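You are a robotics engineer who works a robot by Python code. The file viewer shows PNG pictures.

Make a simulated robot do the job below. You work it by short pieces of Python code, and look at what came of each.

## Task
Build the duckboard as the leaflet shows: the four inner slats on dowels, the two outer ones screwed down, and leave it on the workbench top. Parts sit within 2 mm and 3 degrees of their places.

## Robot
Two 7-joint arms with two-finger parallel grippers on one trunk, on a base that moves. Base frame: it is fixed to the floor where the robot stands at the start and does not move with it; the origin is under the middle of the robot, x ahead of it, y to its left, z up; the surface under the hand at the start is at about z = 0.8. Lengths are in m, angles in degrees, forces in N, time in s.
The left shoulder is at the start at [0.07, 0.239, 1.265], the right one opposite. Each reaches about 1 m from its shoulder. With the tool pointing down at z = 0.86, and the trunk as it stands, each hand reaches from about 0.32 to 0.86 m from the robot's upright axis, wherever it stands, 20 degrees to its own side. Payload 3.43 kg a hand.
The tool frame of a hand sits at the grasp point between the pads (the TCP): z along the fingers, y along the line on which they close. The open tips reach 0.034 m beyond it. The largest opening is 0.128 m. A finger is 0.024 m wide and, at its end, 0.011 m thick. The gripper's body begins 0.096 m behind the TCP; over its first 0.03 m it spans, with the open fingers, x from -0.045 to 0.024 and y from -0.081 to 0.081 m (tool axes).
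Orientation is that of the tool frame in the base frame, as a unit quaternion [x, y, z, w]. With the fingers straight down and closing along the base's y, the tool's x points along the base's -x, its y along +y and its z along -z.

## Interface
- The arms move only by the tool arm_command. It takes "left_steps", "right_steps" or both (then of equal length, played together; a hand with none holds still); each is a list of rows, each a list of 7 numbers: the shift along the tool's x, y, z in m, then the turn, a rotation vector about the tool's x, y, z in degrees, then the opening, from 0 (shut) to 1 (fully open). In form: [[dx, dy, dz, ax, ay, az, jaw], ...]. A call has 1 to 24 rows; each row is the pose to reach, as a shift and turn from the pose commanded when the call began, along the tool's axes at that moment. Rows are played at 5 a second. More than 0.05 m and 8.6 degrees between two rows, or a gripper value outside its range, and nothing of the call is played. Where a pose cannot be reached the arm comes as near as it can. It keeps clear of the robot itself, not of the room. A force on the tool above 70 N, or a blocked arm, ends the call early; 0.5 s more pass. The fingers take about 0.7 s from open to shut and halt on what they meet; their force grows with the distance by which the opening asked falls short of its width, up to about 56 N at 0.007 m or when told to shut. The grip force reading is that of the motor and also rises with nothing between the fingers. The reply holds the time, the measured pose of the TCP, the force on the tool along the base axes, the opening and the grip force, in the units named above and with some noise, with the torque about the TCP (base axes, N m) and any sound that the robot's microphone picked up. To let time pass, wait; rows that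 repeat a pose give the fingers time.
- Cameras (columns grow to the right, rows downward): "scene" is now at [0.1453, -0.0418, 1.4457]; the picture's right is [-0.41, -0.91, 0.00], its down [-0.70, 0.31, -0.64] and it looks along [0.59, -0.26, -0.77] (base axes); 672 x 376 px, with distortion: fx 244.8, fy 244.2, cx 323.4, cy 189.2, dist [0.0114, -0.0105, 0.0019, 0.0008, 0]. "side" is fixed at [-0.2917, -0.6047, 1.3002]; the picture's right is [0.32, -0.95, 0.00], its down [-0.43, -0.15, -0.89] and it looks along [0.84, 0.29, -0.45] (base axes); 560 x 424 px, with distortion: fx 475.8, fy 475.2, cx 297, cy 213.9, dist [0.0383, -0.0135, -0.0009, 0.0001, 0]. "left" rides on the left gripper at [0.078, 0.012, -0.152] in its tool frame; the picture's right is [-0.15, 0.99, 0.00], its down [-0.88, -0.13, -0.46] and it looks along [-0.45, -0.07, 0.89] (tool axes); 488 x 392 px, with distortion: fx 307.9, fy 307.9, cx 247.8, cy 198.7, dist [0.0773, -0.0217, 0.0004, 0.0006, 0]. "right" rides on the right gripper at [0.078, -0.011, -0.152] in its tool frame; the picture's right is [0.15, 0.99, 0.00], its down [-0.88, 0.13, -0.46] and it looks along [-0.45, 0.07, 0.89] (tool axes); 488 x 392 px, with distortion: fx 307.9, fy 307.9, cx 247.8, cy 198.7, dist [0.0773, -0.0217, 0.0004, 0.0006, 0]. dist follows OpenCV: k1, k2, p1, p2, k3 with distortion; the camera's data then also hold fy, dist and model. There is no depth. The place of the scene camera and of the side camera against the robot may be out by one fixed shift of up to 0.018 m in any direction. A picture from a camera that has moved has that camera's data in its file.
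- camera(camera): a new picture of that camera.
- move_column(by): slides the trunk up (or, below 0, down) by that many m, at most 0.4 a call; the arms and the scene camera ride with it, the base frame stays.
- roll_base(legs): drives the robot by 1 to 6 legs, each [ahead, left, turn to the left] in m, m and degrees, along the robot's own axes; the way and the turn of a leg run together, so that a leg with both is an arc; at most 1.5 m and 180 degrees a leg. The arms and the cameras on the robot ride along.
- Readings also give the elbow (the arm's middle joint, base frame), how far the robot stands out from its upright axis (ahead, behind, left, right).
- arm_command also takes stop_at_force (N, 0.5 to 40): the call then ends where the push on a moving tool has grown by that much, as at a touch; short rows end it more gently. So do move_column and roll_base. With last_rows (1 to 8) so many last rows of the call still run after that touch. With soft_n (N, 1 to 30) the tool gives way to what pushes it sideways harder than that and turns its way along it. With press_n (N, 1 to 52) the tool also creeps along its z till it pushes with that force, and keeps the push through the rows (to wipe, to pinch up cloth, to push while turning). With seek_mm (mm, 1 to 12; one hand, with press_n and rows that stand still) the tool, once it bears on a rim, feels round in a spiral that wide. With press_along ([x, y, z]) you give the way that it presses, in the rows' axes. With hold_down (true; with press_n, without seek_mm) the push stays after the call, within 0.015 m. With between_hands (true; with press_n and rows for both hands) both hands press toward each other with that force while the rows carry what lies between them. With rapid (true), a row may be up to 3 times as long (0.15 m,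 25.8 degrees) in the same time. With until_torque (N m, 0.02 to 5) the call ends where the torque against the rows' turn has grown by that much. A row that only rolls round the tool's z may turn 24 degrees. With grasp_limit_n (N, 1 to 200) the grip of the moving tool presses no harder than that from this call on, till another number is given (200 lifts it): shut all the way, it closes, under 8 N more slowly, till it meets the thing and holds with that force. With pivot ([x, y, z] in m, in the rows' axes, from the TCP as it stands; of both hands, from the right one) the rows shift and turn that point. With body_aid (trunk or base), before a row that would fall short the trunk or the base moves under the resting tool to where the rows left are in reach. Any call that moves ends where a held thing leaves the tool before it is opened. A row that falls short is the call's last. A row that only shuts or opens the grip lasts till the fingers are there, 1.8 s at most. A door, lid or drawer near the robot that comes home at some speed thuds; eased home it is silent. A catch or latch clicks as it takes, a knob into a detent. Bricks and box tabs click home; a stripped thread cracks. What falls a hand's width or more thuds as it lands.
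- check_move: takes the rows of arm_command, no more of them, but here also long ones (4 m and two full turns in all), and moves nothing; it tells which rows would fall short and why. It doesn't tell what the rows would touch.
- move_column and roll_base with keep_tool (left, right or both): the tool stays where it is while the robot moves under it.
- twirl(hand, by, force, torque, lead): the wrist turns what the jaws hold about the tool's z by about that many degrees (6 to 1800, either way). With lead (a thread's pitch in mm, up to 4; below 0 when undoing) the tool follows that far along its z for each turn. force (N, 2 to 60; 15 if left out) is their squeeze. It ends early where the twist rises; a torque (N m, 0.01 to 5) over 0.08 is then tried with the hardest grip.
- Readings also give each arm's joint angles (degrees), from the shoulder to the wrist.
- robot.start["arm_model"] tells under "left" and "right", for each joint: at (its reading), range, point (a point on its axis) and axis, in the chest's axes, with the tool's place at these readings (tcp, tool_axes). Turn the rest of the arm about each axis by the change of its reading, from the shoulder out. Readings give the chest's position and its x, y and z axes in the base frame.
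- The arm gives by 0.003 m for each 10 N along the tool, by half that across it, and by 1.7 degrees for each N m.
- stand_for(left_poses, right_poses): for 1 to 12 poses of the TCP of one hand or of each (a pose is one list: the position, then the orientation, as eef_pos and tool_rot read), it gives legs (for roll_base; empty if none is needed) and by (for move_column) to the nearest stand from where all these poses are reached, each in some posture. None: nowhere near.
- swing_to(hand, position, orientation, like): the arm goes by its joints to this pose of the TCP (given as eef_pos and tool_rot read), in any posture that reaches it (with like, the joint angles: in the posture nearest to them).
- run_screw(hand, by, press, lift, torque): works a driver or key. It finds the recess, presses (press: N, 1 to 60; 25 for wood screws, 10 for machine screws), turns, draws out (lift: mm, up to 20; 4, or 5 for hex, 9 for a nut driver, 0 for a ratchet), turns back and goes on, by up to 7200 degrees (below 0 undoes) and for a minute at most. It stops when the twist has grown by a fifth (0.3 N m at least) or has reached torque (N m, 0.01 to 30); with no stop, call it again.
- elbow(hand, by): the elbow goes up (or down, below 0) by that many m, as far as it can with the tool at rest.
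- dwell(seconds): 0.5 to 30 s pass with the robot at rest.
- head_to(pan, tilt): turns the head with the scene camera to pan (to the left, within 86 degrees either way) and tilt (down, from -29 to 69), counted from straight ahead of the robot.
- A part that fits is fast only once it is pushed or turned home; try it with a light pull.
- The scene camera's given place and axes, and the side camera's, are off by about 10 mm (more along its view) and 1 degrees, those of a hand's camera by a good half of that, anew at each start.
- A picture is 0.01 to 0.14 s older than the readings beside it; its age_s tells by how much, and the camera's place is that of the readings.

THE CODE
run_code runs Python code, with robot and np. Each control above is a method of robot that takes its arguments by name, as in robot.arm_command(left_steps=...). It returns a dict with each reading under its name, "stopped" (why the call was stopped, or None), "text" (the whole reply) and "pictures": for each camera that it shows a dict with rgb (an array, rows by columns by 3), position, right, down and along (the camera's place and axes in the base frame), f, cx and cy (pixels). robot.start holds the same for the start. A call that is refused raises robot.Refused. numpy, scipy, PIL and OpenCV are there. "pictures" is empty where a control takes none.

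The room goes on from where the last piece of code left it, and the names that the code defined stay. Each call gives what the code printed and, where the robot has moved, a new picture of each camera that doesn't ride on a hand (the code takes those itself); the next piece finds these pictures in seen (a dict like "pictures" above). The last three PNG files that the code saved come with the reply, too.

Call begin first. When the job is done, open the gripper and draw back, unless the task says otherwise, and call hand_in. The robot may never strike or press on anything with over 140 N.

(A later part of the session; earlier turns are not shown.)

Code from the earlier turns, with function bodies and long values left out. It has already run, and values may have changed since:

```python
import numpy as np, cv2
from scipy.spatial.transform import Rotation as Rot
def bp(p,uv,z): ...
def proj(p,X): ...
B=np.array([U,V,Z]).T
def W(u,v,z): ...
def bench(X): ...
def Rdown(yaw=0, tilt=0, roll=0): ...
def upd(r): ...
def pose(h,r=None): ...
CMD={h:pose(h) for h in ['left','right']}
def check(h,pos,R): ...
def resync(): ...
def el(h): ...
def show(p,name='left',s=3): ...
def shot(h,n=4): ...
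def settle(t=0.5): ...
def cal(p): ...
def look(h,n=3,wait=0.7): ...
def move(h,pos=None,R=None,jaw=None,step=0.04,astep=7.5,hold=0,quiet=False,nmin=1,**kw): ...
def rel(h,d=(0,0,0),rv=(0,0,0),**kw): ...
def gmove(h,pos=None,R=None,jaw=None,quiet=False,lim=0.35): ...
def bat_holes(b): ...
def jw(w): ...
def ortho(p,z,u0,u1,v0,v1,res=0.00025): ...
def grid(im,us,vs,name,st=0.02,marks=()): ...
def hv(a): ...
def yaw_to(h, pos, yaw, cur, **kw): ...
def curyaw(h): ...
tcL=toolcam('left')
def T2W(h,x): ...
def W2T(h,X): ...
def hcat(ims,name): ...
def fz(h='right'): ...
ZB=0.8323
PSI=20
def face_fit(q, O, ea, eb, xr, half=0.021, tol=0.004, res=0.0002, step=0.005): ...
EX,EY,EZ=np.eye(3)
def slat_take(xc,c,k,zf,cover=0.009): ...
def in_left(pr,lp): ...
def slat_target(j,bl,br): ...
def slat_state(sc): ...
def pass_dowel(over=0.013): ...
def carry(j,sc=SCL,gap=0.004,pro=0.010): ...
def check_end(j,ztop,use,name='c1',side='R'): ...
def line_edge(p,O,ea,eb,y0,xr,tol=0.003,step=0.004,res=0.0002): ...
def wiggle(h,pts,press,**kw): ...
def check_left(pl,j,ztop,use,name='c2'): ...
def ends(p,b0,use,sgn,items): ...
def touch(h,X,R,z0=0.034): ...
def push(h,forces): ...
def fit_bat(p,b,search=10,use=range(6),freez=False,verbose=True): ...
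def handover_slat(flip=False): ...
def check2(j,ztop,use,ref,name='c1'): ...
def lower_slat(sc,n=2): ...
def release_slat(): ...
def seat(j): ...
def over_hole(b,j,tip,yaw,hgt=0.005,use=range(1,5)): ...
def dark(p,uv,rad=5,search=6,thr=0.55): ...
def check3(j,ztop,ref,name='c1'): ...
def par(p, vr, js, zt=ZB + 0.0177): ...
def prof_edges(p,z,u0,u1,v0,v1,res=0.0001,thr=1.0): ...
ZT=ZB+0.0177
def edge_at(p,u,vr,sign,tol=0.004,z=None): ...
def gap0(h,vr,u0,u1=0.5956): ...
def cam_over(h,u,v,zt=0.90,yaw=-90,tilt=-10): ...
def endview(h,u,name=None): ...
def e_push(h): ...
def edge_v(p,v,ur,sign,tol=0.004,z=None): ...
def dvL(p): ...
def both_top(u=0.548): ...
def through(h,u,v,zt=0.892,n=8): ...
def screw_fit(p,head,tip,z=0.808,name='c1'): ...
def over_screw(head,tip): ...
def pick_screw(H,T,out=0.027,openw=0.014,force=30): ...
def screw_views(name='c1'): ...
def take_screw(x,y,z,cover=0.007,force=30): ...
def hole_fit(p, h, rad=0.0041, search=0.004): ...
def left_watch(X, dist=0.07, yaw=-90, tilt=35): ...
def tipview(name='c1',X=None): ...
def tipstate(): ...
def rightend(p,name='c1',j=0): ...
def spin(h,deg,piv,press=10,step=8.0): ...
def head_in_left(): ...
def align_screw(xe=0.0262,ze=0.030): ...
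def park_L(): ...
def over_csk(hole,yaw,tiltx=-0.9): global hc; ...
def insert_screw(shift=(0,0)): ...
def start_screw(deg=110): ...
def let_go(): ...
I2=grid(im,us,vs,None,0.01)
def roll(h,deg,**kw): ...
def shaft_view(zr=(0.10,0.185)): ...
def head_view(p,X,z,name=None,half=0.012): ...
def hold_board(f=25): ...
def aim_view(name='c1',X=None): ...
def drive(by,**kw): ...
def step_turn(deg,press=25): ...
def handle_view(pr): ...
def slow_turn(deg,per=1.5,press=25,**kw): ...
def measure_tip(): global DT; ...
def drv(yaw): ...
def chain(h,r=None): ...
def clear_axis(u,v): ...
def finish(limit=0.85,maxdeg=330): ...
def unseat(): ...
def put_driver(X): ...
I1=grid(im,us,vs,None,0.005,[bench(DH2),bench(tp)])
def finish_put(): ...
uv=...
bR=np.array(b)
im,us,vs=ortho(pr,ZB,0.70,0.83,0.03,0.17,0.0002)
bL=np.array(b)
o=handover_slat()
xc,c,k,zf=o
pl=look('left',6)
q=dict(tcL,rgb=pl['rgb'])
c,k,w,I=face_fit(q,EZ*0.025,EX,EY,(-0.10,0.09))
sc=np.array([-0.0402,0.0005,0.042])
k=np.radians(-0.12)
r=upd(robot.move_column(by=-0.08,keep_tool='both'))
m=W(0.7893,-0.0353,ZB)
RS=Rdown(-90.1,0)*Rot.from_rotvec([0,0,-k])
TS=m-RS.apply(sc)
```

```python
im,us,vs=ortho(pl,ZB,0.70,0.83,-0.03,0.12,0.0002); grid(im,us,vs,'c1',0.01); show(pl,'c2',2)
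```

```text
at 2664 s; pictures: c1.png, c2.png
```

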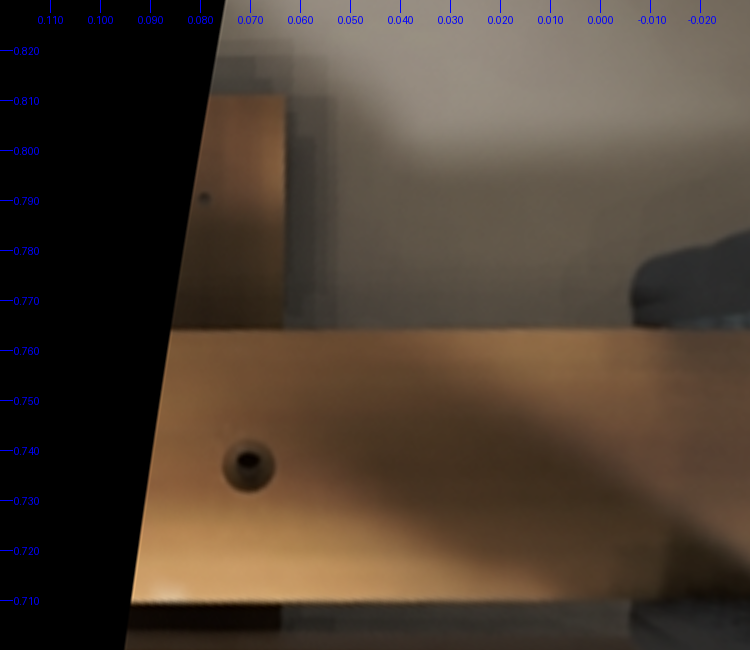

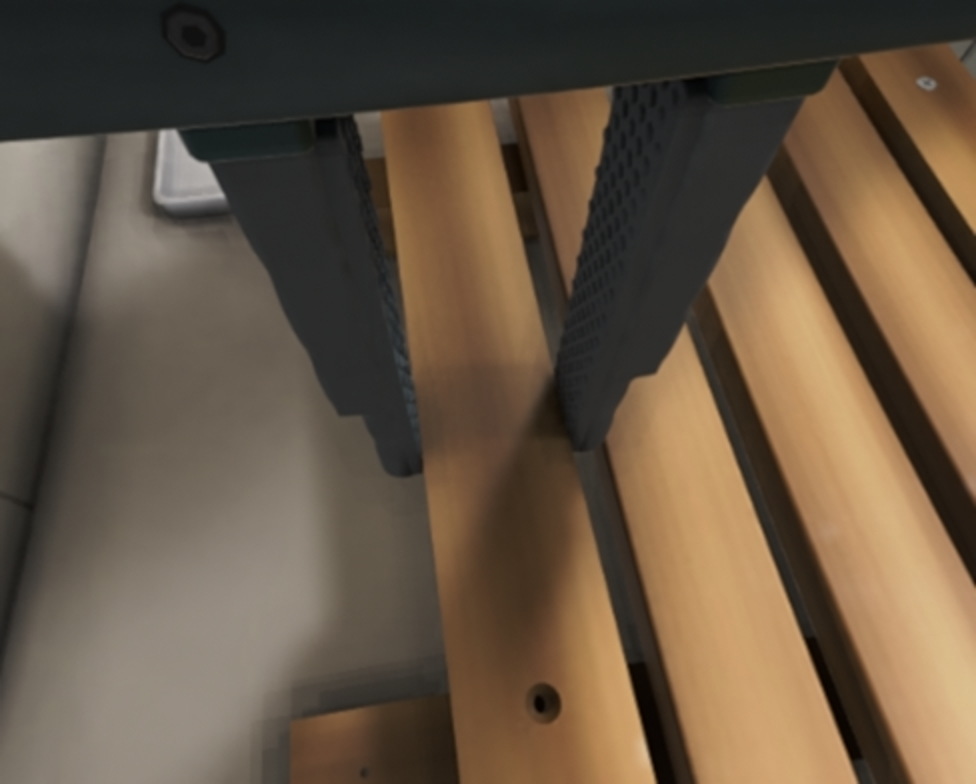

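```python
PL=W(0.7905,0.0792,ZB)
r=move('left',W(0.794,-0.003,0.904),RS,step=0.005,stop_at_force=5)
if not r['stopped']:
    look('left',n=1); r=move('left',W(0.794,0.002,0.8795),RS,step=0.002,stop_at_force=4); slat_state(sc)
pl=look('left',6); im,us,vs=ortho(pl,ZT+0.004,0.70,0.83,-0.03,0.12,0.0002); grid(im,us,vs,'c1',0.01,[bench(PL)])
print(prof_edges(pl,ZT,0.70,0.82,0.03,0.05,thr=3))
gmove('right',W(0.70,-0.27,0.96),Rdown(0,0),quiet=True); gmove('right',W(0.755,-0.20,0.905),Rdown(0,0),jaw=0); print(chain('right').round(3))
pr=look('right',6); show(pr,'c2',2)
```

```text
t=2667.7 left uvz=[ 0.7945 -0.0017  0.9039] F=[ 0.4 -0.1 -1.4] T=[ 0.02 -0.01  0.01] w=0.0414 g=55.7 stop=None
t=2671.3 left uvz=[0.795  0.0017 0.8805] F=[-0.4  1.4 -1.8] T=[ 0.07 -0.06  0.  ] w=0.0414 g=55.6 stop=None
underside above batten: right 0.0056 left 0.0065 (array([-0.9,  1.1, -1.8]), array([ 0.09, -0.03,  0.  ]))
[(0.7027, -13.2), (0.7129, 4.7), (0.7162, 17.1), (0.7563, -13.4), (0.7724, 22.1), (0.816, -11.0)]
t=2674.7 right uvz=[ 0.7543 -0.201   0.9028] F=[-0.1  0.5  1. ] T=[0.03 0.02 0.02] w=0.0000 g=38.8 stop=None
  elbow [ 0.7533 -0.5035  1.2936] [88.3, 38.4, -115.8, 103.4, -98.5, 64.3, -82.7]
[[ 0.29  -0.405  1.317]
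 [ 0.328 -0.471  1.317]
 [ 0.455 -0.49   1.314]
 [ 0.756 -0.505  1.292]
 [ 0.776 -0.407  1.241]
 [ 0.75  -0.202  1.142]
 [ 0.75  -0.202  1.087]
 [ 0.751 -0.203  0.906]]
at 2675 s; pictures: scene, side, c1.png, c2.png
```

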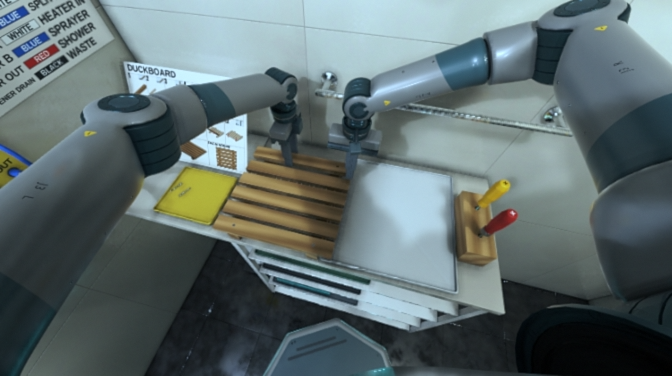

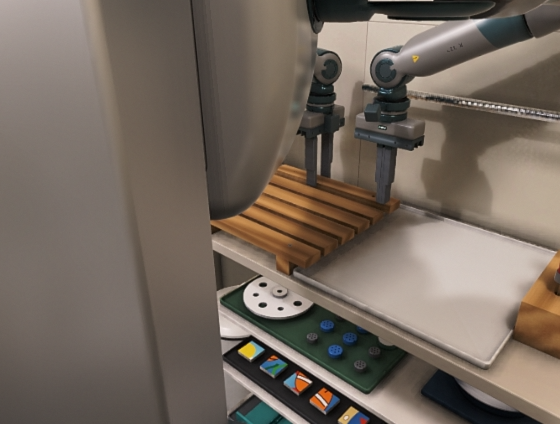

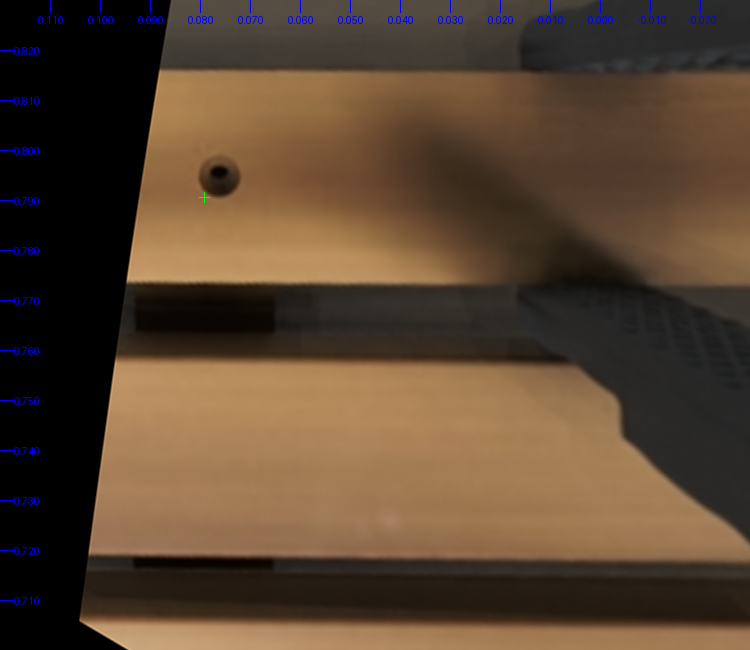

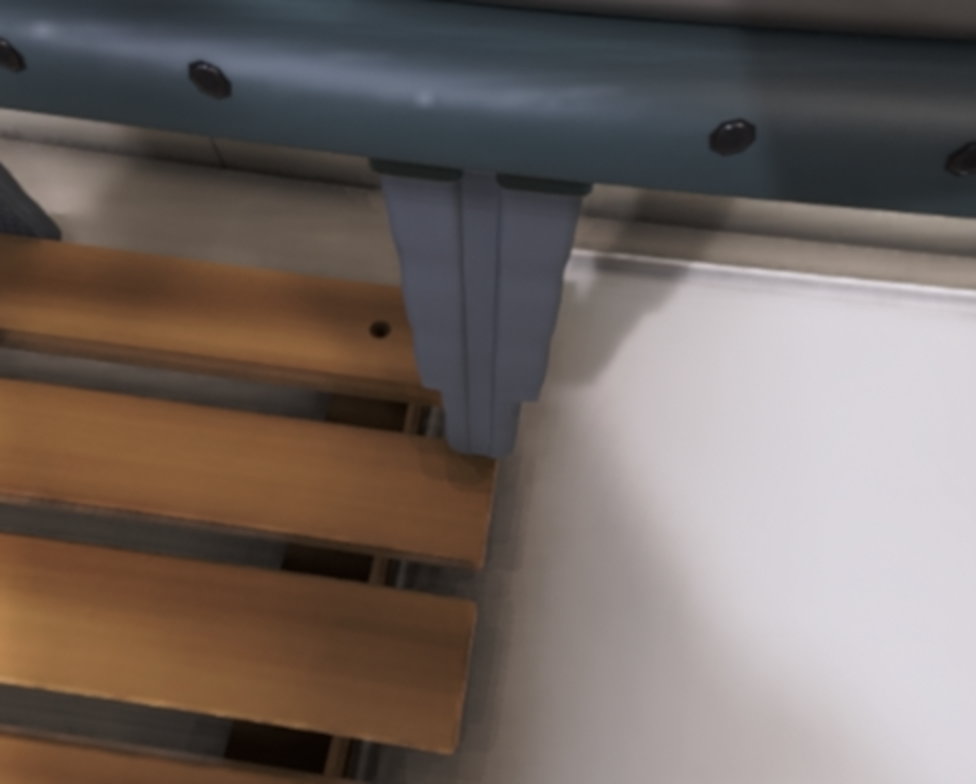

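```python
look('left',n=1); rel('left',(-0.0042,0.003,0),step=0.0015,quiet=True,hold=2)
gmove('right',W(0.70,-0.22,0.93),Rdown(0,0),quiet=True)
yaw_to('right',W(0.69,-0.22,0.93),-180,curyaw('right'))
pr=cam_over('right',0.762,-0.16,zt=0.90,yaw=-180,tilt=-10); print(chain('right').round(3))
def back_state(dz,name='c1'):
    settle(0.5); pl=cal(shot('left',5)); pr=cal(shot('right',5)); z5=ZT+dz
    out=[]
    for p,vh,vr in ((pl,0.0792,(0.045,0.065)),(pr,-0.1505,(-0.135,-0.115))):
        h=hole_fit(p,W(0.790,vh,z5),search=0.005); e4=prof_edges(p,ZT,0.708,0.765,*vr,thr=4); e5=prof_edges(p,z5,0.762,0.82,*vr,thr=4); print('   slat4',e4,'slat5',e5)
    a,_=edge_v(pr,-0.2055,(0.778,0.802),-1,z=z5); b_,_=edge_v(pr,-0.2055,(0.742,0.753),-1); print('right ends %.4f %.4f diff %.4f'%(a,b_,a-b_))
    im,us,vs=ortho(pl,ZT,0.70,0.83,0.02,0.12,0.0002); I1=grid(im,us,vs,None,0.01)
    im,us,vs=ortho(pr,ZT,0.70,0.83,-0.22,-0.10,0.0002); I2=grid(im,us,vs,None,0.01); hcat([I1,I2],name); return pl,pr
pl,pr=back_state(0.005)
```

```text
t=2685.7 right uvz=[ 0.689  -0.2185  0.9303] F=[-0.1  0.   0.6] T=[-0.05  0.    0.02] w=0.0000 g=38.6 stop=None
  elbow [ 0.7473 -0.5419  1.2531] [80.0, 43.3, -101.6, 117.2, -105.5, 77.5, 106.7]
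right camera at [ 0.7612 -0.161   1.0679]
[[ 0.291 -0.403  1.317]
 [ 0.329 -0.469  1.317]
 [ 0.455 -0.483  1.295]
 [ 0.75  -0.485  1.231]
 [ 0.743 -0.379  1.194]
 [ 0.665 -0.172  1.137]
 [ 0.674 -0.172  1.083]
 [ 0.706 -0.171  0.904]]
hole [0.7892 0.0798 0.855 ] r 0.0041
   slat4 [(0.7151, 20.4), (0.7554, -14.0)] slat5 [(0.7678, 25.5), (0.8103, -10.5)]
hole [ 0.7898 -0.1506  0.855 ] r 0.0041
   slat4 [(0.715, 9.5)] slat5 [(0.7681, 6.4), (0.8112, -6.4), (0.8162, -6.2)]
right ends -0.2060 -0.2048 diff -0.0012
at 2688 s; pictures: scene, side, c1.png
```

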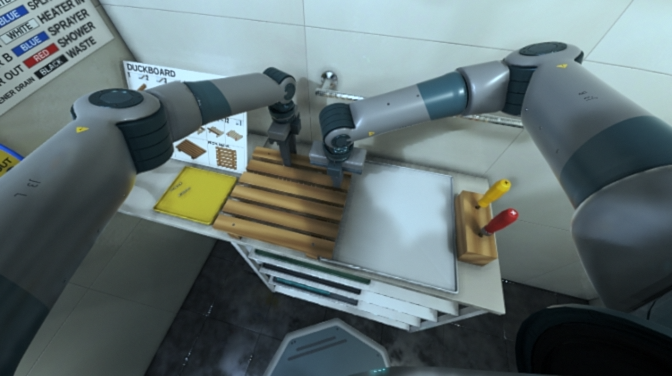

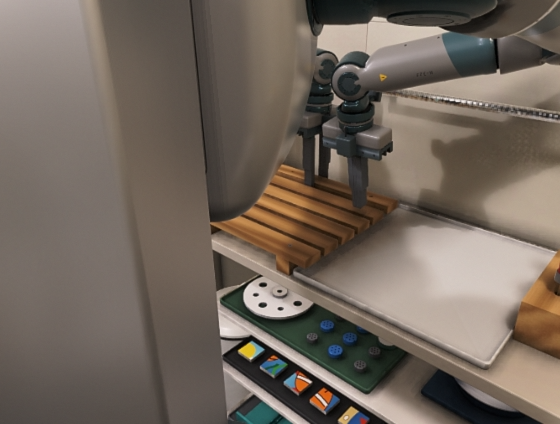

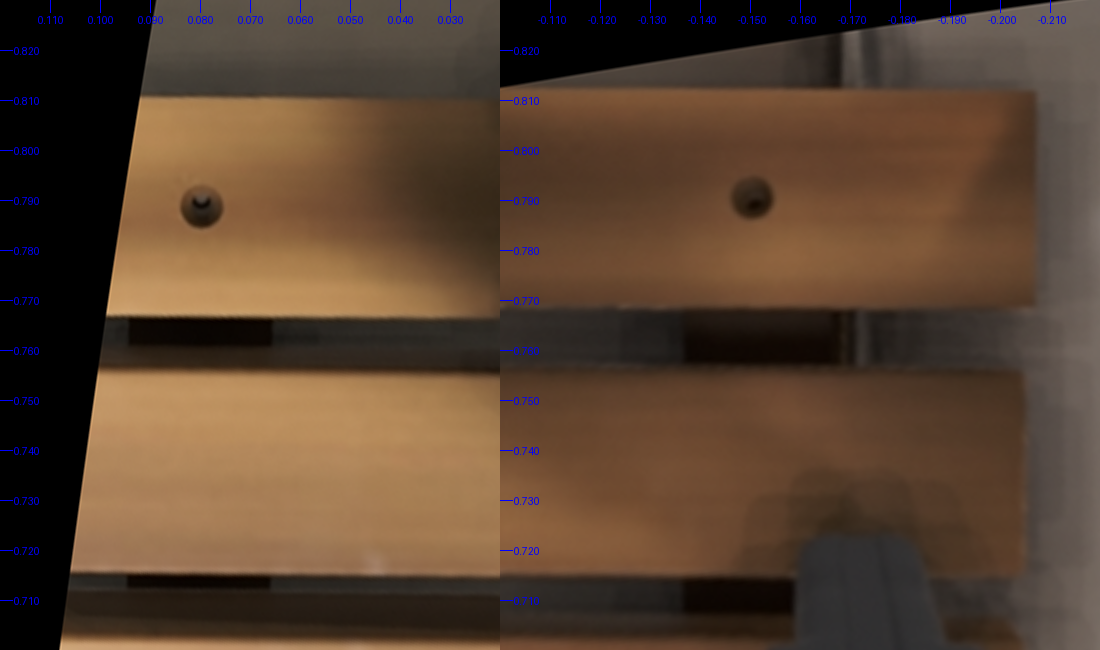

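```python
r=rel('left',(-0.0002,0,-0.009),step=0.0005,stop_at_force=3); slat_state(sc)
for i in range(3):
    if fz('left')[0][2]>1.5: break
    rel('left',(0,0,-0.0008),quiet=True,hold=2); slat_state(sc)
pl,pr=back_state(0.0003)
```

```text
t=2691.9 left uvz=[0.7886 0.005  0.8751] F=[-0.2 -0.5 -0.7] T=[ 0.11 -0.03 -0.01] w=0.0414 g=55.5 stop=stopped in row 17 (left hand): the force on the tool changed by as much as was asked; the commanded pose now lies on the row's line, as far along as the tool got
underside above batten: right 0.0002 left 0.0011 (array([ 0. , -0.5, -0.7]), array([ 0.11,  0.01, -0.01]))
underside above batten: right 0.0002 left 0.0011 (array([0.1, 0.7, 1. ]), array([0.03, 0.05, 0.02]))
underside above batten: right 0.0002 left 0.0011 (array([0.2, 1.7, 3.4]), array([ 0.08,  0.01, -0.1 ]))
hole [0.7902 0.0792 0.8503] r 0.0041
   slat4 [(0.7129, 4.4), (0.7163, 19.8), (0.7564, -13.5)] slat5 [(0.7689, 25.5), (0.8109, -12.1)]
hole [ 0.7895 -0.1509  0.8503] r 0.0039000000000000003
   slat4 [(0.715, 9.4)] slat5 [(0.768, 6.4), (0.8108, -6.4), (0.8158, -6.0), (0.8175, -6.3)]
right ends -0.2086 -0.2049 diff -0.0037
at 2694 s; pictures: scene, side, c1.png
```

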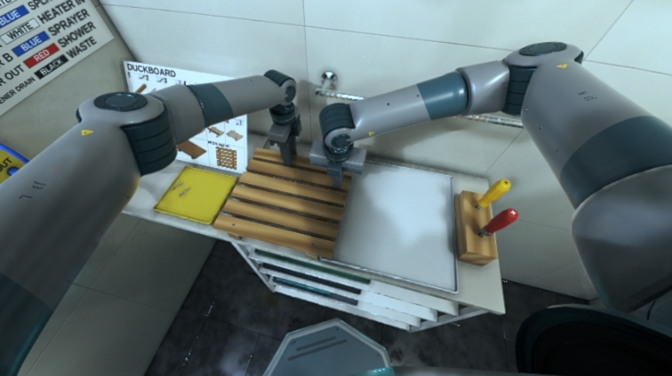

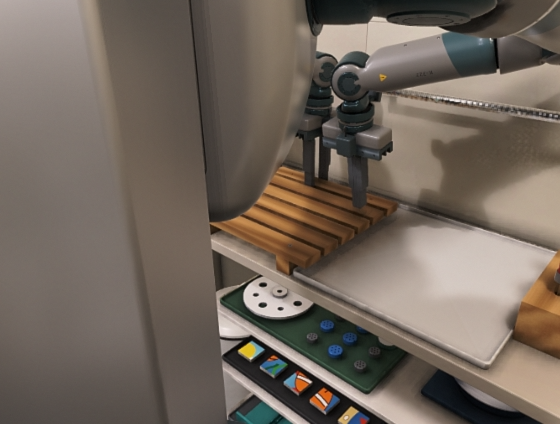

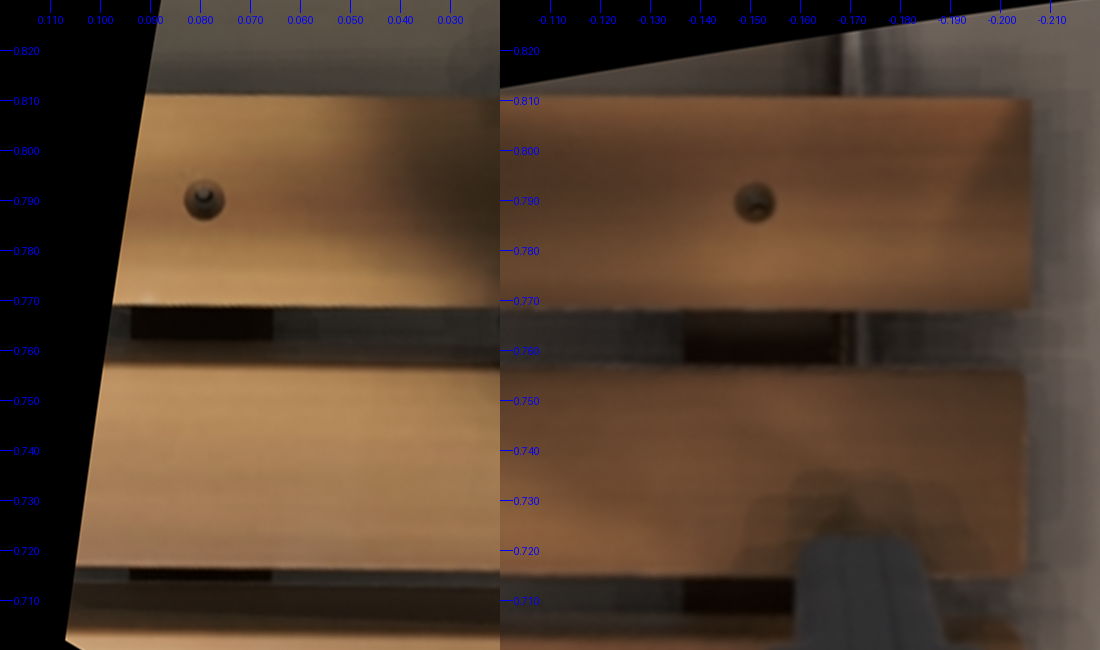

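```python
rel('left',(0,0,0.001),quiet=True,hold=2); print(fz('left'))
r=move('left',jaw=jw(0.047),hold=4,quiet=True); print(r['left_width'],fz('left'))
r=rel('left',(0.0012,0,0.003),step=0.001,quiet=True); print(fz('left'))
r=rel('left',(0.0,0,0.013),step=0.002,quiet=True); print(fz('left'))
pl,pr=back_state(0.0)
```

```text
(array([ 1.3, -0. ,  0.3]), array([ 0.12, -0.06,  0.  ]))
0.0473 (array([-0. , -1. , -0.2]), array([0.04, 0.01, 0.02]))
(array([-0.5,  0.7, -0.5]), array([0.01, 0.01, 0.01]))
(array([ 0.2, -0.3, -0.5]), array([-0.01,  0.04, -0.01]))
hole [0.7906 0.0781 0.85  ] r 0.0041
   slat4 [(0.7084, 5.2), (0.7477, -14.1)] slat5 [(0.7689, 22.4), (0.8109, -12.4)]
hole [ 0.786 -0.151  0.85 ] r 0.0041
   slat4 [(0.7087, 9.2), (0.7514, -4.6)] slat5 [(0.7652, 5.3), (0.8078, -5.4), (0.8159, -6.2), (0.8176, -6.9)]
right ends -0.2064 -0.2046 diff -0.0018
at 2699 s; pictures: scene, side, c1.png
```

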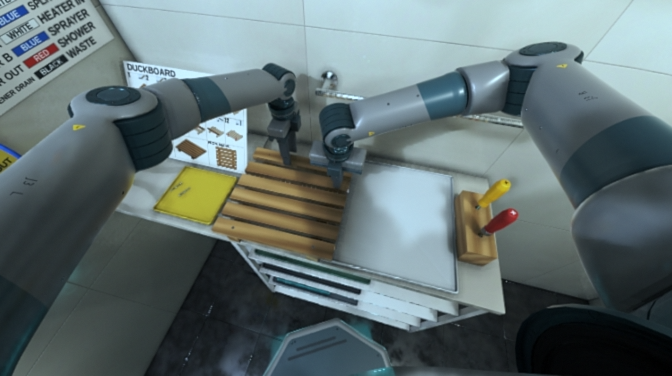

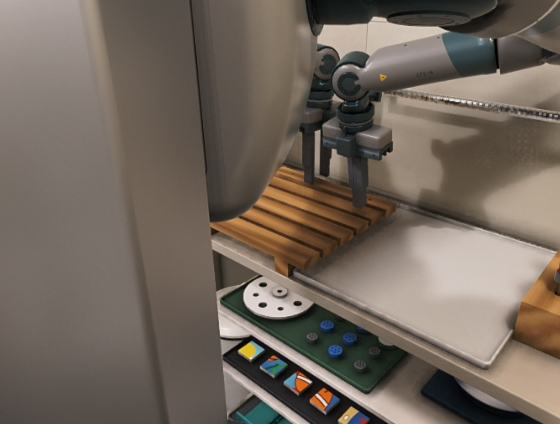

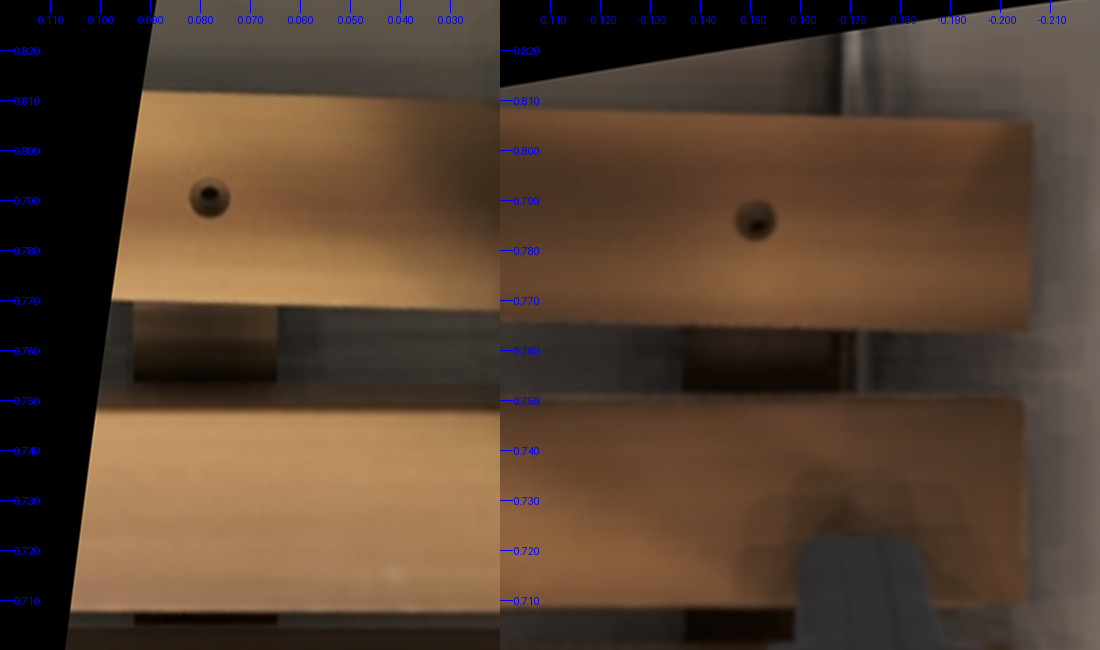

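```python
def lean(deg): 
    R=Rot.from_rotvec(-hv(90)*deg,degrees=True)*Rdown(-90,0); return R
RN=lean(25); print(bench(RN.apply(EZ)))
def tip_pose(u,v,z,R): return W(u,v,z)-R.apply([0,0,0.034])
gmove('right',W(0.69,-0.24,0.93),Rdown(-180,0),quiet=True)
yaw_to('right',W(0.69,-0.24,0.93),-90,curyaw('right'))
look('left',n=1); rel('left',(0,0.02,0.012),quiet=True,jaw=0,hold=2)
gmove('left',tip_pose(0.80,0.03,0.875,RN),RN,quiet=True); gmove('left',tip_pose(0.832,0.03,0.872,RN),RN); look('left',n=1)
r=move('left',tip_pose(0.832,0.03,0.8465,RN),RN,step=0.003,stop_at_force=3)
def pitch_now(h,u5,u4,name=None):
    settle(0.5); p=cal(shot(h,4)); vh=0.0785 if h=='left' else -0.151; vr=(vh-0.012,vh+0.012)
    import io,contextlib
    with contextlib.redirect_stdout(io.StringIO()): c=bench(hole_fit(p,W(u5,vh,ZT),search=0.004))
    a,_=edge_at(p,u4-0.0203,vr,1,0.003); b_,_=edge_at(p,u4+0.0203,vr,-1,0.003)
    if name: im,us,vs=ortho(p,ZT,0.69,0.84,vh-0.06,vh+0.06,0.0002); grid(im,us,vs,name,0.01,[c,(a,vh),(b_,vh)])
    return c[0]-(a+b_)/2-0.0537,c,(a+b_)/2,b_-a,bench(p['position'])
print(pitch_now('left',0.7906,0.7276,'c1'))
```

```text
[ 0.4226 -0.     -0.9063]
t=2705.0 right uvz=[ 0.6885 -0.2402  0.9295] F=[-0.7  0.7  1.1] T=[-0.05 -0.04  0.01] w=0.0000 g=38.2 stop=None
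  elbow [ 0.7487 -0.5553  1.2753] [84.5, 45.2, -108.6, 119.1, -104.8, 72.4, 16.7]
t=2708.8 left uvz=[0.8175 0.0307 0.903 ] F=[-0.2  0.1 -0.8] T=[ 0.01 -0.02 -0.03] w=0.0001 g=42.0 stop=None
  elbow [0.437  0.184  1.2384] [81.2, 8.8, -106.9, 72.1, 68.4, -50.4, -45.4]
t=2711.8 left uvz=[0.8178 0.0301 0.8796] F=[ 0.4 -0.4 -0.8] T=[-0.02  0.01  0.02] w=0.0001 g=42.0 stop=None
(np.float64(0.008399999999999713), array([0.791 , 0.0791, 0.85  ]), np.float64(0.7289000000000004), np.float64(0.03740000000000032), array([0.7727, 0.1058, 1.0092]))
at 2712 s; pictures: scene, side, c1.png
```

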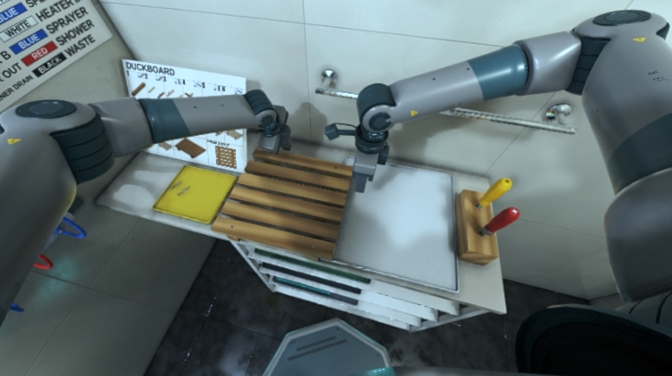

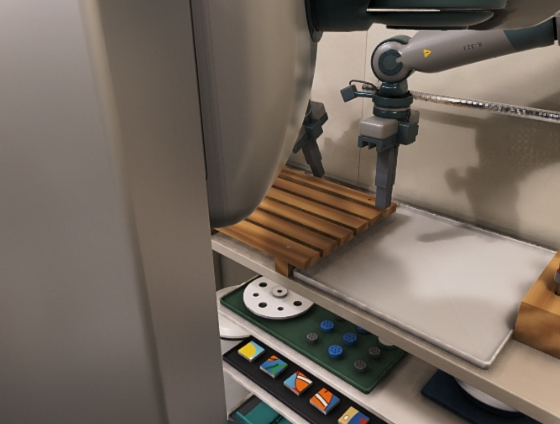

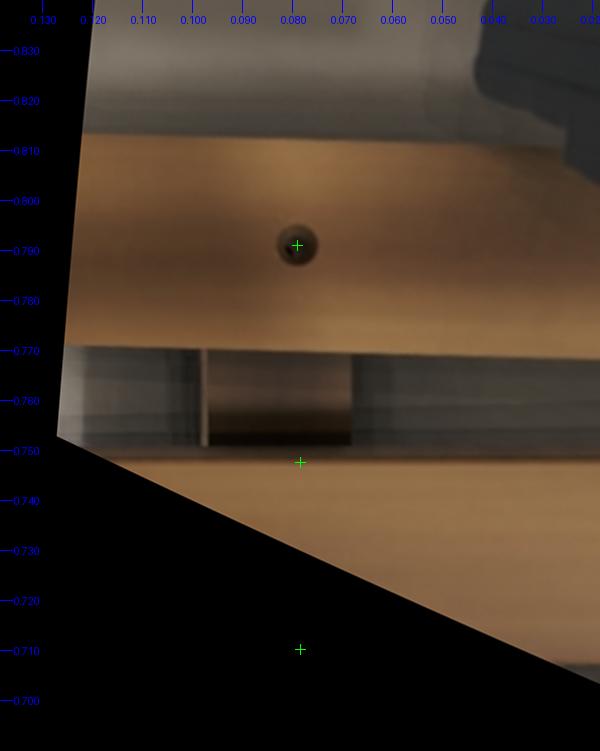

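```python
import io,contextlib
U5={'left':0.791,'right':0.786}; U4={'left':0.7476,'right':0.7497}
def err5(h,name=None):
    settle(0.5); p=cal(shot(h,4)); vh=0.079 if h=='left' else -0.151; vr=(vh-0.009,vh+0.009)
    with contextlib.redirect_stdout(io.StringIO()): c=bench(hole_fit(p,W(U5[h]-0.001,vh,ZT),search=0.004))
    b_,_=edge_at(p,U4[h],vr,-1,0.0025); U5[h]=c[0]
    if name: im,us,vs=ortho(p,ZT,0.70,0.84,vh-0.06,vh+0.06,0.0002); grid(im,us,vs,name,0.01,[c,(b_,vh)])
    e=c[0]-b_-0.0337; print(h,'tcp u %.4f hole %.4f %.4f edge %.4f err %.4f'%(bench(CMD[h][0])[0],c[0],c[1],b_,e),(B.T@fz(h)[0]).round(1)); return e
rel('left',(-0.005,0,0),step=0.002,quiet=True); e=err5('left')
for i in range(8):
    if e<0.0035: break
    rel('left',(-0.0015,0,0),step=0.001,quiet=True); e=err5('left')
RR=lean(30)
gmove('right',tip_pose(0.78,-0.19,0.885,RR),RR,quiet=True); gmove('right',tip_pose(0.828,-0.19,0.872,RR),RR); print(chain('right').round(3)); look('right',n=1)
r=move('right',tip_pose(0.828,-0.19,0.8465,RR),RR,step=0.003,stop_at_force=3)
err5('right','c1'); err5('left','c2')
```

```text
left tcp u 0.8126 hole 0.7904 0.0786 edge 0.7472 err 0.0095 [-0.4 -0.2 -0.7]
left tcp u 0.8111 hole 0.7914 0.0794 edge 0.7482 err 0.0095 [-0.3  0.4 -0.6]
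left tcp u 0.8096 hole 0.7911 0.0792 edge 0.7478 err 0.0096 [-0.3 -0.3  0.2]
left tcp u 0.8081 hole 0.7909 0.0795 edge 0.7482 err 0.0090 [0.4 0.9 1.1]
left tcp u 0.8066 hole 0.7897 0.0789 edge 0.7479 err 0.0081 [1.5 0.6 2.4]
left tcp u 0.8051 hole 0.7877 0.0792 edge 0.7474 err 0.0066 [2.1 0.4 2.1]
left tcp u 0.8036 hole 0.7862 0.0798 edge 0.7471 err 0.0054 [1.4 1.3 3.1]
left tcp u 0.8021 hole 0.7861 0.0789 edge 0.7483 err 0.0041 [0.4 0.7 2.5]
left tcp u 0.8006 hole 0.7833 0.0788 edge 0.7494 err 0.0002 [1.1 0.8 5. ]
t=2725.9 right uvz=[ 0.8114 -0.1904  0.9018] F=[-0.6 -0.1 -0.3] T=[ 0.01  0.   -0.02] w=0.0000 g=38.9 stop=None
  elbow [ 0.7557 -0.4874  1.2626] [84.7, 35.7, -116.2, 109.7, -134.5, 76.6, 28.6]
[[ 0.289 -0.403  1.31 ]
 [ 0.327 -0.469  1.31 ]
 [ 0.455 -0.482  1.3  ]
 [ 0.754 -0.484  1.262]
 [ 0.754 -0.386  1.207]
 [ 0.689 -0.19   1.108]
 [ 0.717 -0.19   1.06 ]
 [ 0.808 -0.191  0.904]]
t=2729.1 right uvz=[ 0.8126 -0.1893  0.8766] F=[ 0.1  0.2 -0.6] T=[-0.02  0.02  0.  ] w=0.0000 g=38.5 stop=None
right tcp u 0.8110 hole 0.7855 -0.1508 edge 0.7497 err 0.0021 [ 0.6 -0.7  0.5]
left tcp u 0.8006 hole 0.7814 0.0791 edge 0.7491 err -0.0014 [ 0.8 -0.5  3.3]
at 2730 s; pictures: scene, side, c1.png, c2.png
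```

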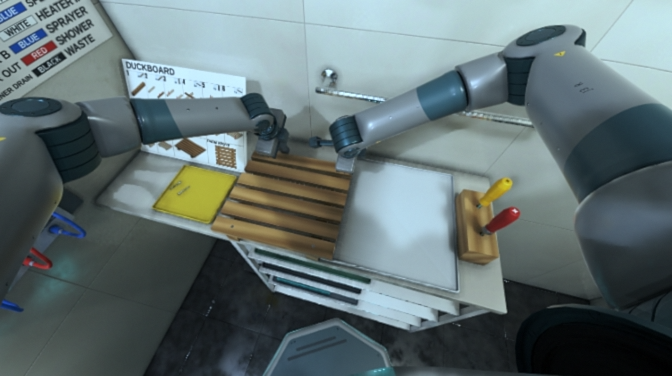

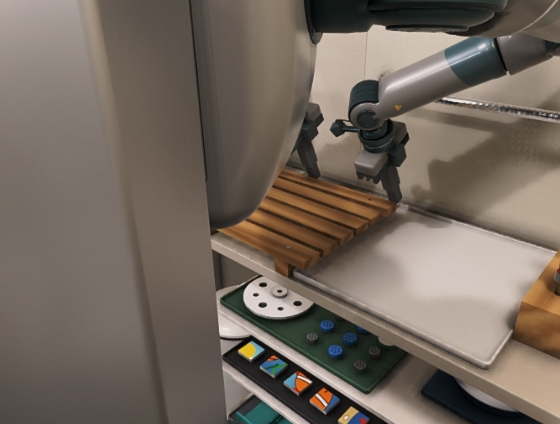

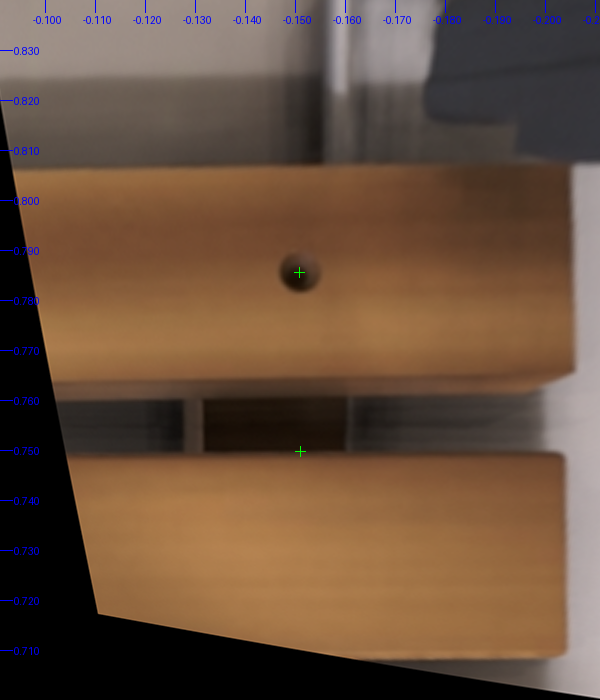

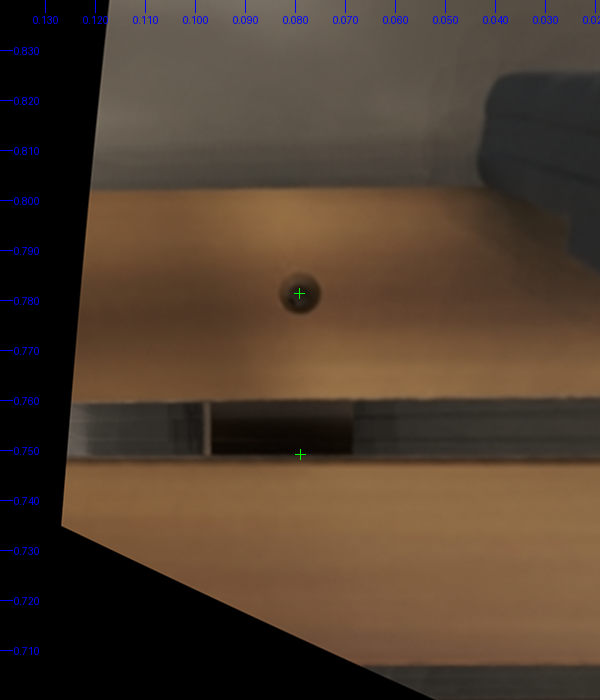

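```python
CMD['left']=pose('left'); rel('left',(0.005,0,0.003),step=0.002,quiet=True); rel('left',(0,0,0.022),step=0.01,quiet=True)
def errR():
    settle(0.8); p=cal(shot('right',4)); vh=-0.151; vr=(vh-0.009,vh+0.009)
    with contextlib.redirect_stdout(io.StringIO()): c=bench(hole_fit(p,W(0.784,vh,ZT),search=0.004))
    b_,_=edge_at(p,0.7497,vr,-1,0.002); e=c[0]-b_-0.0331; print('tcp u %.4f hole %.4f %.4f edge %.4f err %.4f'%(bench(CMD['right'][0])[0],c[0],c[1],b_,e),(B.T@fz('right')[0]).round(1)); return e
e=errR(); rel('right',(-0.003,0,0),step=0.001,quiet=True); e=errR()
for i in range(16):
    if e<0.0005: break
    rel('right',(-0.0008 if e>0.0022 else -0.0004,0,0),quiet=True); e=errR()
CMD['right']=pose('right'); rel('right',(0.005,0,0.003),step=0.002,quiet=True); rel('right',(0,0,0.022),step=0.01,quiet=True); e=errR()
```

```text
tcp u 0.8110 hole 0.7855 -0.1509 edge 0.7497 err 0.0027 [ 0.2  0.3 -0.1]
tcp u 0.8080 hole 0.7861 -0.1517 edge 0.7501 err 0.0029 [-0.4  0.1  0.5]
tcp u 0.8072 hole 0.7846 -0.1512 edge 0.7490 err 0.0025 [ 1.1 -0.2  0.7]
tcp u 0.8064 hole 0.7854 -0.1514 edge 0.7495 err 0.0028 [-0.2 -0.3  0.3]
tcp u 0.8056 hole 0.7859 -0.1515 edge 0.7500 err 0.0028 [ 0.6 -0.5  0.5]
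tcp u 0.8048 hole 0.7851 -0.1513 edge 0.7494 err 0.0026 [ 0.9 -0.3 -0.8]
tcp u 0.8040 hole 0.7855 -0.1512 edge 0.7495 err 0.0029 [ 1.2 -0.2  0.1]
tcp u 0.8032 hole 0.7850 -0.1503 edge 0.7492 err 0.0027 [-0.4 -0.5  0.3]
tcp u 0.8024 hole 0.7854 -0.1507 edge 0.7497 err 0.0026 [-0.5  0.3  0.3]
tcp u 0.8016 hole 0.7852 -0.1510 edge 0.7497 err 0.0024 [1.2 0.3 0.9]
tcp u 0.8008 hole 0.7854 -0.1505 edge 0.7503 err 0.0020 [0.8 0.5 0.5]
tcp u 0.8004 hole 0.7854 -0.1505 edge 0.7503 err 0.0020 [0.6 0.6 1. ]
tcp u 0.8000 hole 0.7849 -0.1517 edge 0.7503 err 0.0015 [0.8 0.3 1.3]
tcp u 0.7996 hole 0.7849 -0.1516 edge 0.7502 err 0.0016 [ 0.6 -0.2  1.7]
tcp u 0.7992 hole 0.7851 -0.1514 edge 0.7507 err 0.0013 [1.3 0.4 1.9]
tcp u 0.7988 hole 0.7852 -0.1514 edge 0.7507 err 0.0014 [ 1.6 -1.4  1.3]
tcp u 0.7984 hole 0.7852 -0.1514 edge 0.7507 err 0.0014 [1.  0.6 1.1]
tcp u 0.7980 hole 0.7836 -0.1512 edge 0.7501 err 0.0004 [0.7 1.5 1.7]
tcp u 0.8056 hole 0.7837 -0.1504 edge 0.7499 err 0.0007 [ 0.6 -0.2  0.2]
at 2757 s; pictures: scene, side
```

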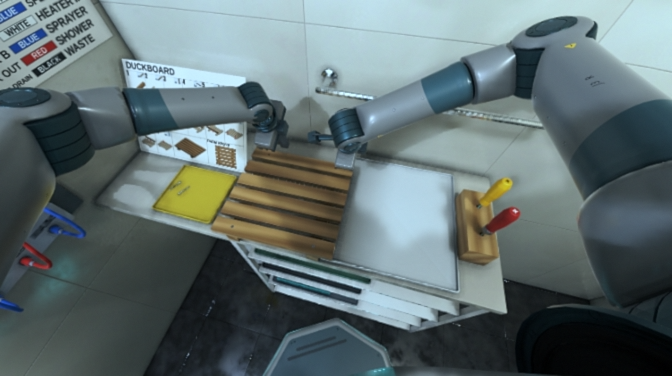

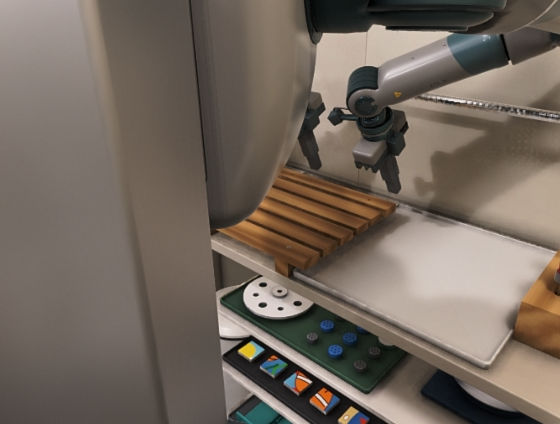

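```python
gmove('right',W(0.70,-0.22,0.93),Rdown(-90,0),quiet=True); yaw_to('right',W(0.69,-0.22,0.93),-180,curyaw('right'))
gmove('left',W(0.76,0.035,0.915),Rdown(-90,0),quiet=True)
def back_top(u=0.755):
    pl=cam_over('left',u,0.085,zt=0.90); pr=cam_over('right',u,-0.165,zt=0.90,yaw=-180,tilt=-10)
    for p,vh in ((pl,0.079),(pr,-0.151)):
        hole_fit(p,W(u+0.027,vh,ZT),search=0.004); print('  ',prof_edges(p,ZT,u-0.055,u+0.055,vh+0.018,vh+0.03,thr=4),prof_edges(p,ZT,u-0.055,u+0.055,vh-0.008,vh+0.008,thr=5))
    im,us,vs=ortho(pl,ZT,u-0.06,u+0.07,0.04,0.15,0.0002); I1=grid(im,us,vs,None,0.01)
    im,us,vs=ortho(pr,ZT,u-0.06,u+0.07,-0.22,-0.11,0.0002); I2=grid(im,us,vs,None,0.01); hcat([I1,I2],'c1'); return pl,pr
pl,pr=back_top()
```

```text
t=2762.1 right uvz=[ 0.6897 -0.2201  0.9303] F=[ 0.2 -0.5  0. ] T=[ 0.   -0.01  0.  ] w=0.0000 g=38.3 stop=None
  elbow [ 0.7422 -0.5454  1.2501] [79.7, 43.7, -101.5, 117.4, -105.9, 77.2, 106.2]
left camera at [0.7557 0.0841 1.0477]
right camera at [ 0.7558 -0.164   1.0669]
hole [0.786  0.0796 0.85  ] r 0.0039000000000000003
   [(0.708, 18.2), (0.7484, -13.7), (0.7652, 17.5), (0.8079, -12.8)] [(0.7078, 22.1), (0.7485, -13.7), (0.7649, 18.0), (0.7829, -5.0), (0.8075, -17.0)]
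hole [ 0.784  -0.1509  0.85  ] r 0.0041
   [(0.7087, 9.8), (0.7511, -4.3), (0.7628, 6.6), (0.8055, -6.1)] [(0.7085, 9.9), (0.751, -7.1), (0.7626, 10.3), (0.8051, -7.9)]
at 2767 s; pictures: scene, side, c1.png
```

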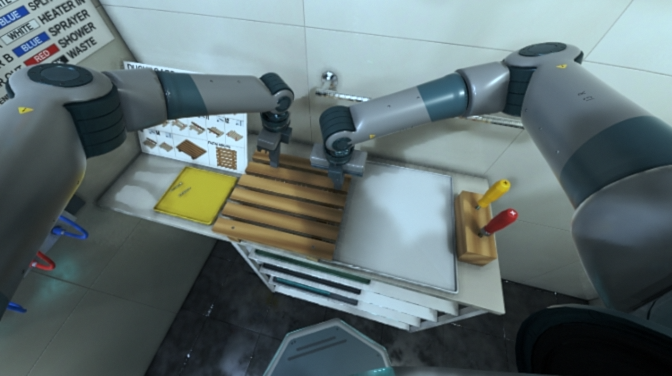

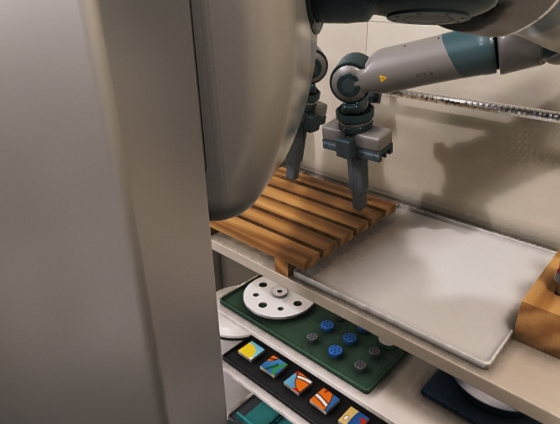

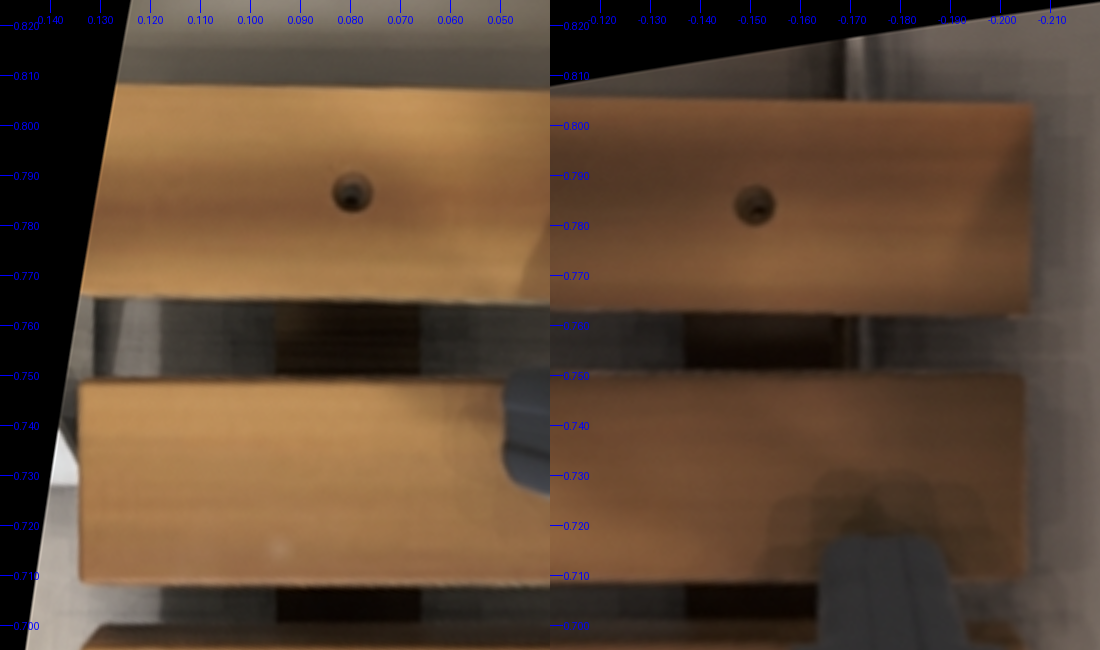

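```python
RN=lean(8)
gmove('left',tip_pose(0.79,0.035,0.875,RN),RN,quiet=True); gmove('left',tip_pose(0.826,0.035,0.872,RN),RN); look('left',n=1)
r=move('left',tip_pose(0.826,0.035,0.843,RN),RN,step=0.003,stop_at_force=3)
def errL(u=0.784,name=None):
    settle(0.8); p=cal(shot('left',4)); vh=0.079; vr=(vh-0.009,vh+0.009)
    with contextlib.redirect_stdout(io.StringIO()): c=bench(hole_fit(p,W(u,vh,ZT),search=0.004))
    a,_=edge_at(p,0.708,(0.05,0.065),1,0.0025); e=c[0]-a-0.0204-0.0537
    if name: im,us,vs=ortho(p,ZT,0.69,0.84,vh-0.06,vh+0.06,0.0002); grid(im,us,vs,name,0.01,[c,(a,0.057)])
    print('tcp u %.4f hole %.4f %.4f edge %.4f err %.4f'%(bench(CMD['left'][0])[0],c[0],c[1],a,e),(B.T@fz('left')[0]).round(1)); return e
e=errL(name='c1')
```

```text
t=2768.8 left uvz=[0.8218 0.0337 0.9041] F=[0.2 1.1 0.5] T=[ 0.01  0.01 -0.02] w=0.0001 g=41.9 stop=None
  elbow [0.4733 0.1207 1.2383] [80.2, -1.0, -103.7, 49.1, 88.4, -65.9, -67.7]
t=2771.9 left uvz=[0.8212 0.0356 0.8784] F=[0.8 0.7 0.2] T=[-0.04 -0.01 -0.02] w=0.0001 g=42.2 stop=None
tcp u 0.8213 hole 0.7865 0.0800 edge 0.7083 err 0.0041 [-0.5  0.5 -0.1]
at 2773 s; pictures: scene, side, c1.png
```

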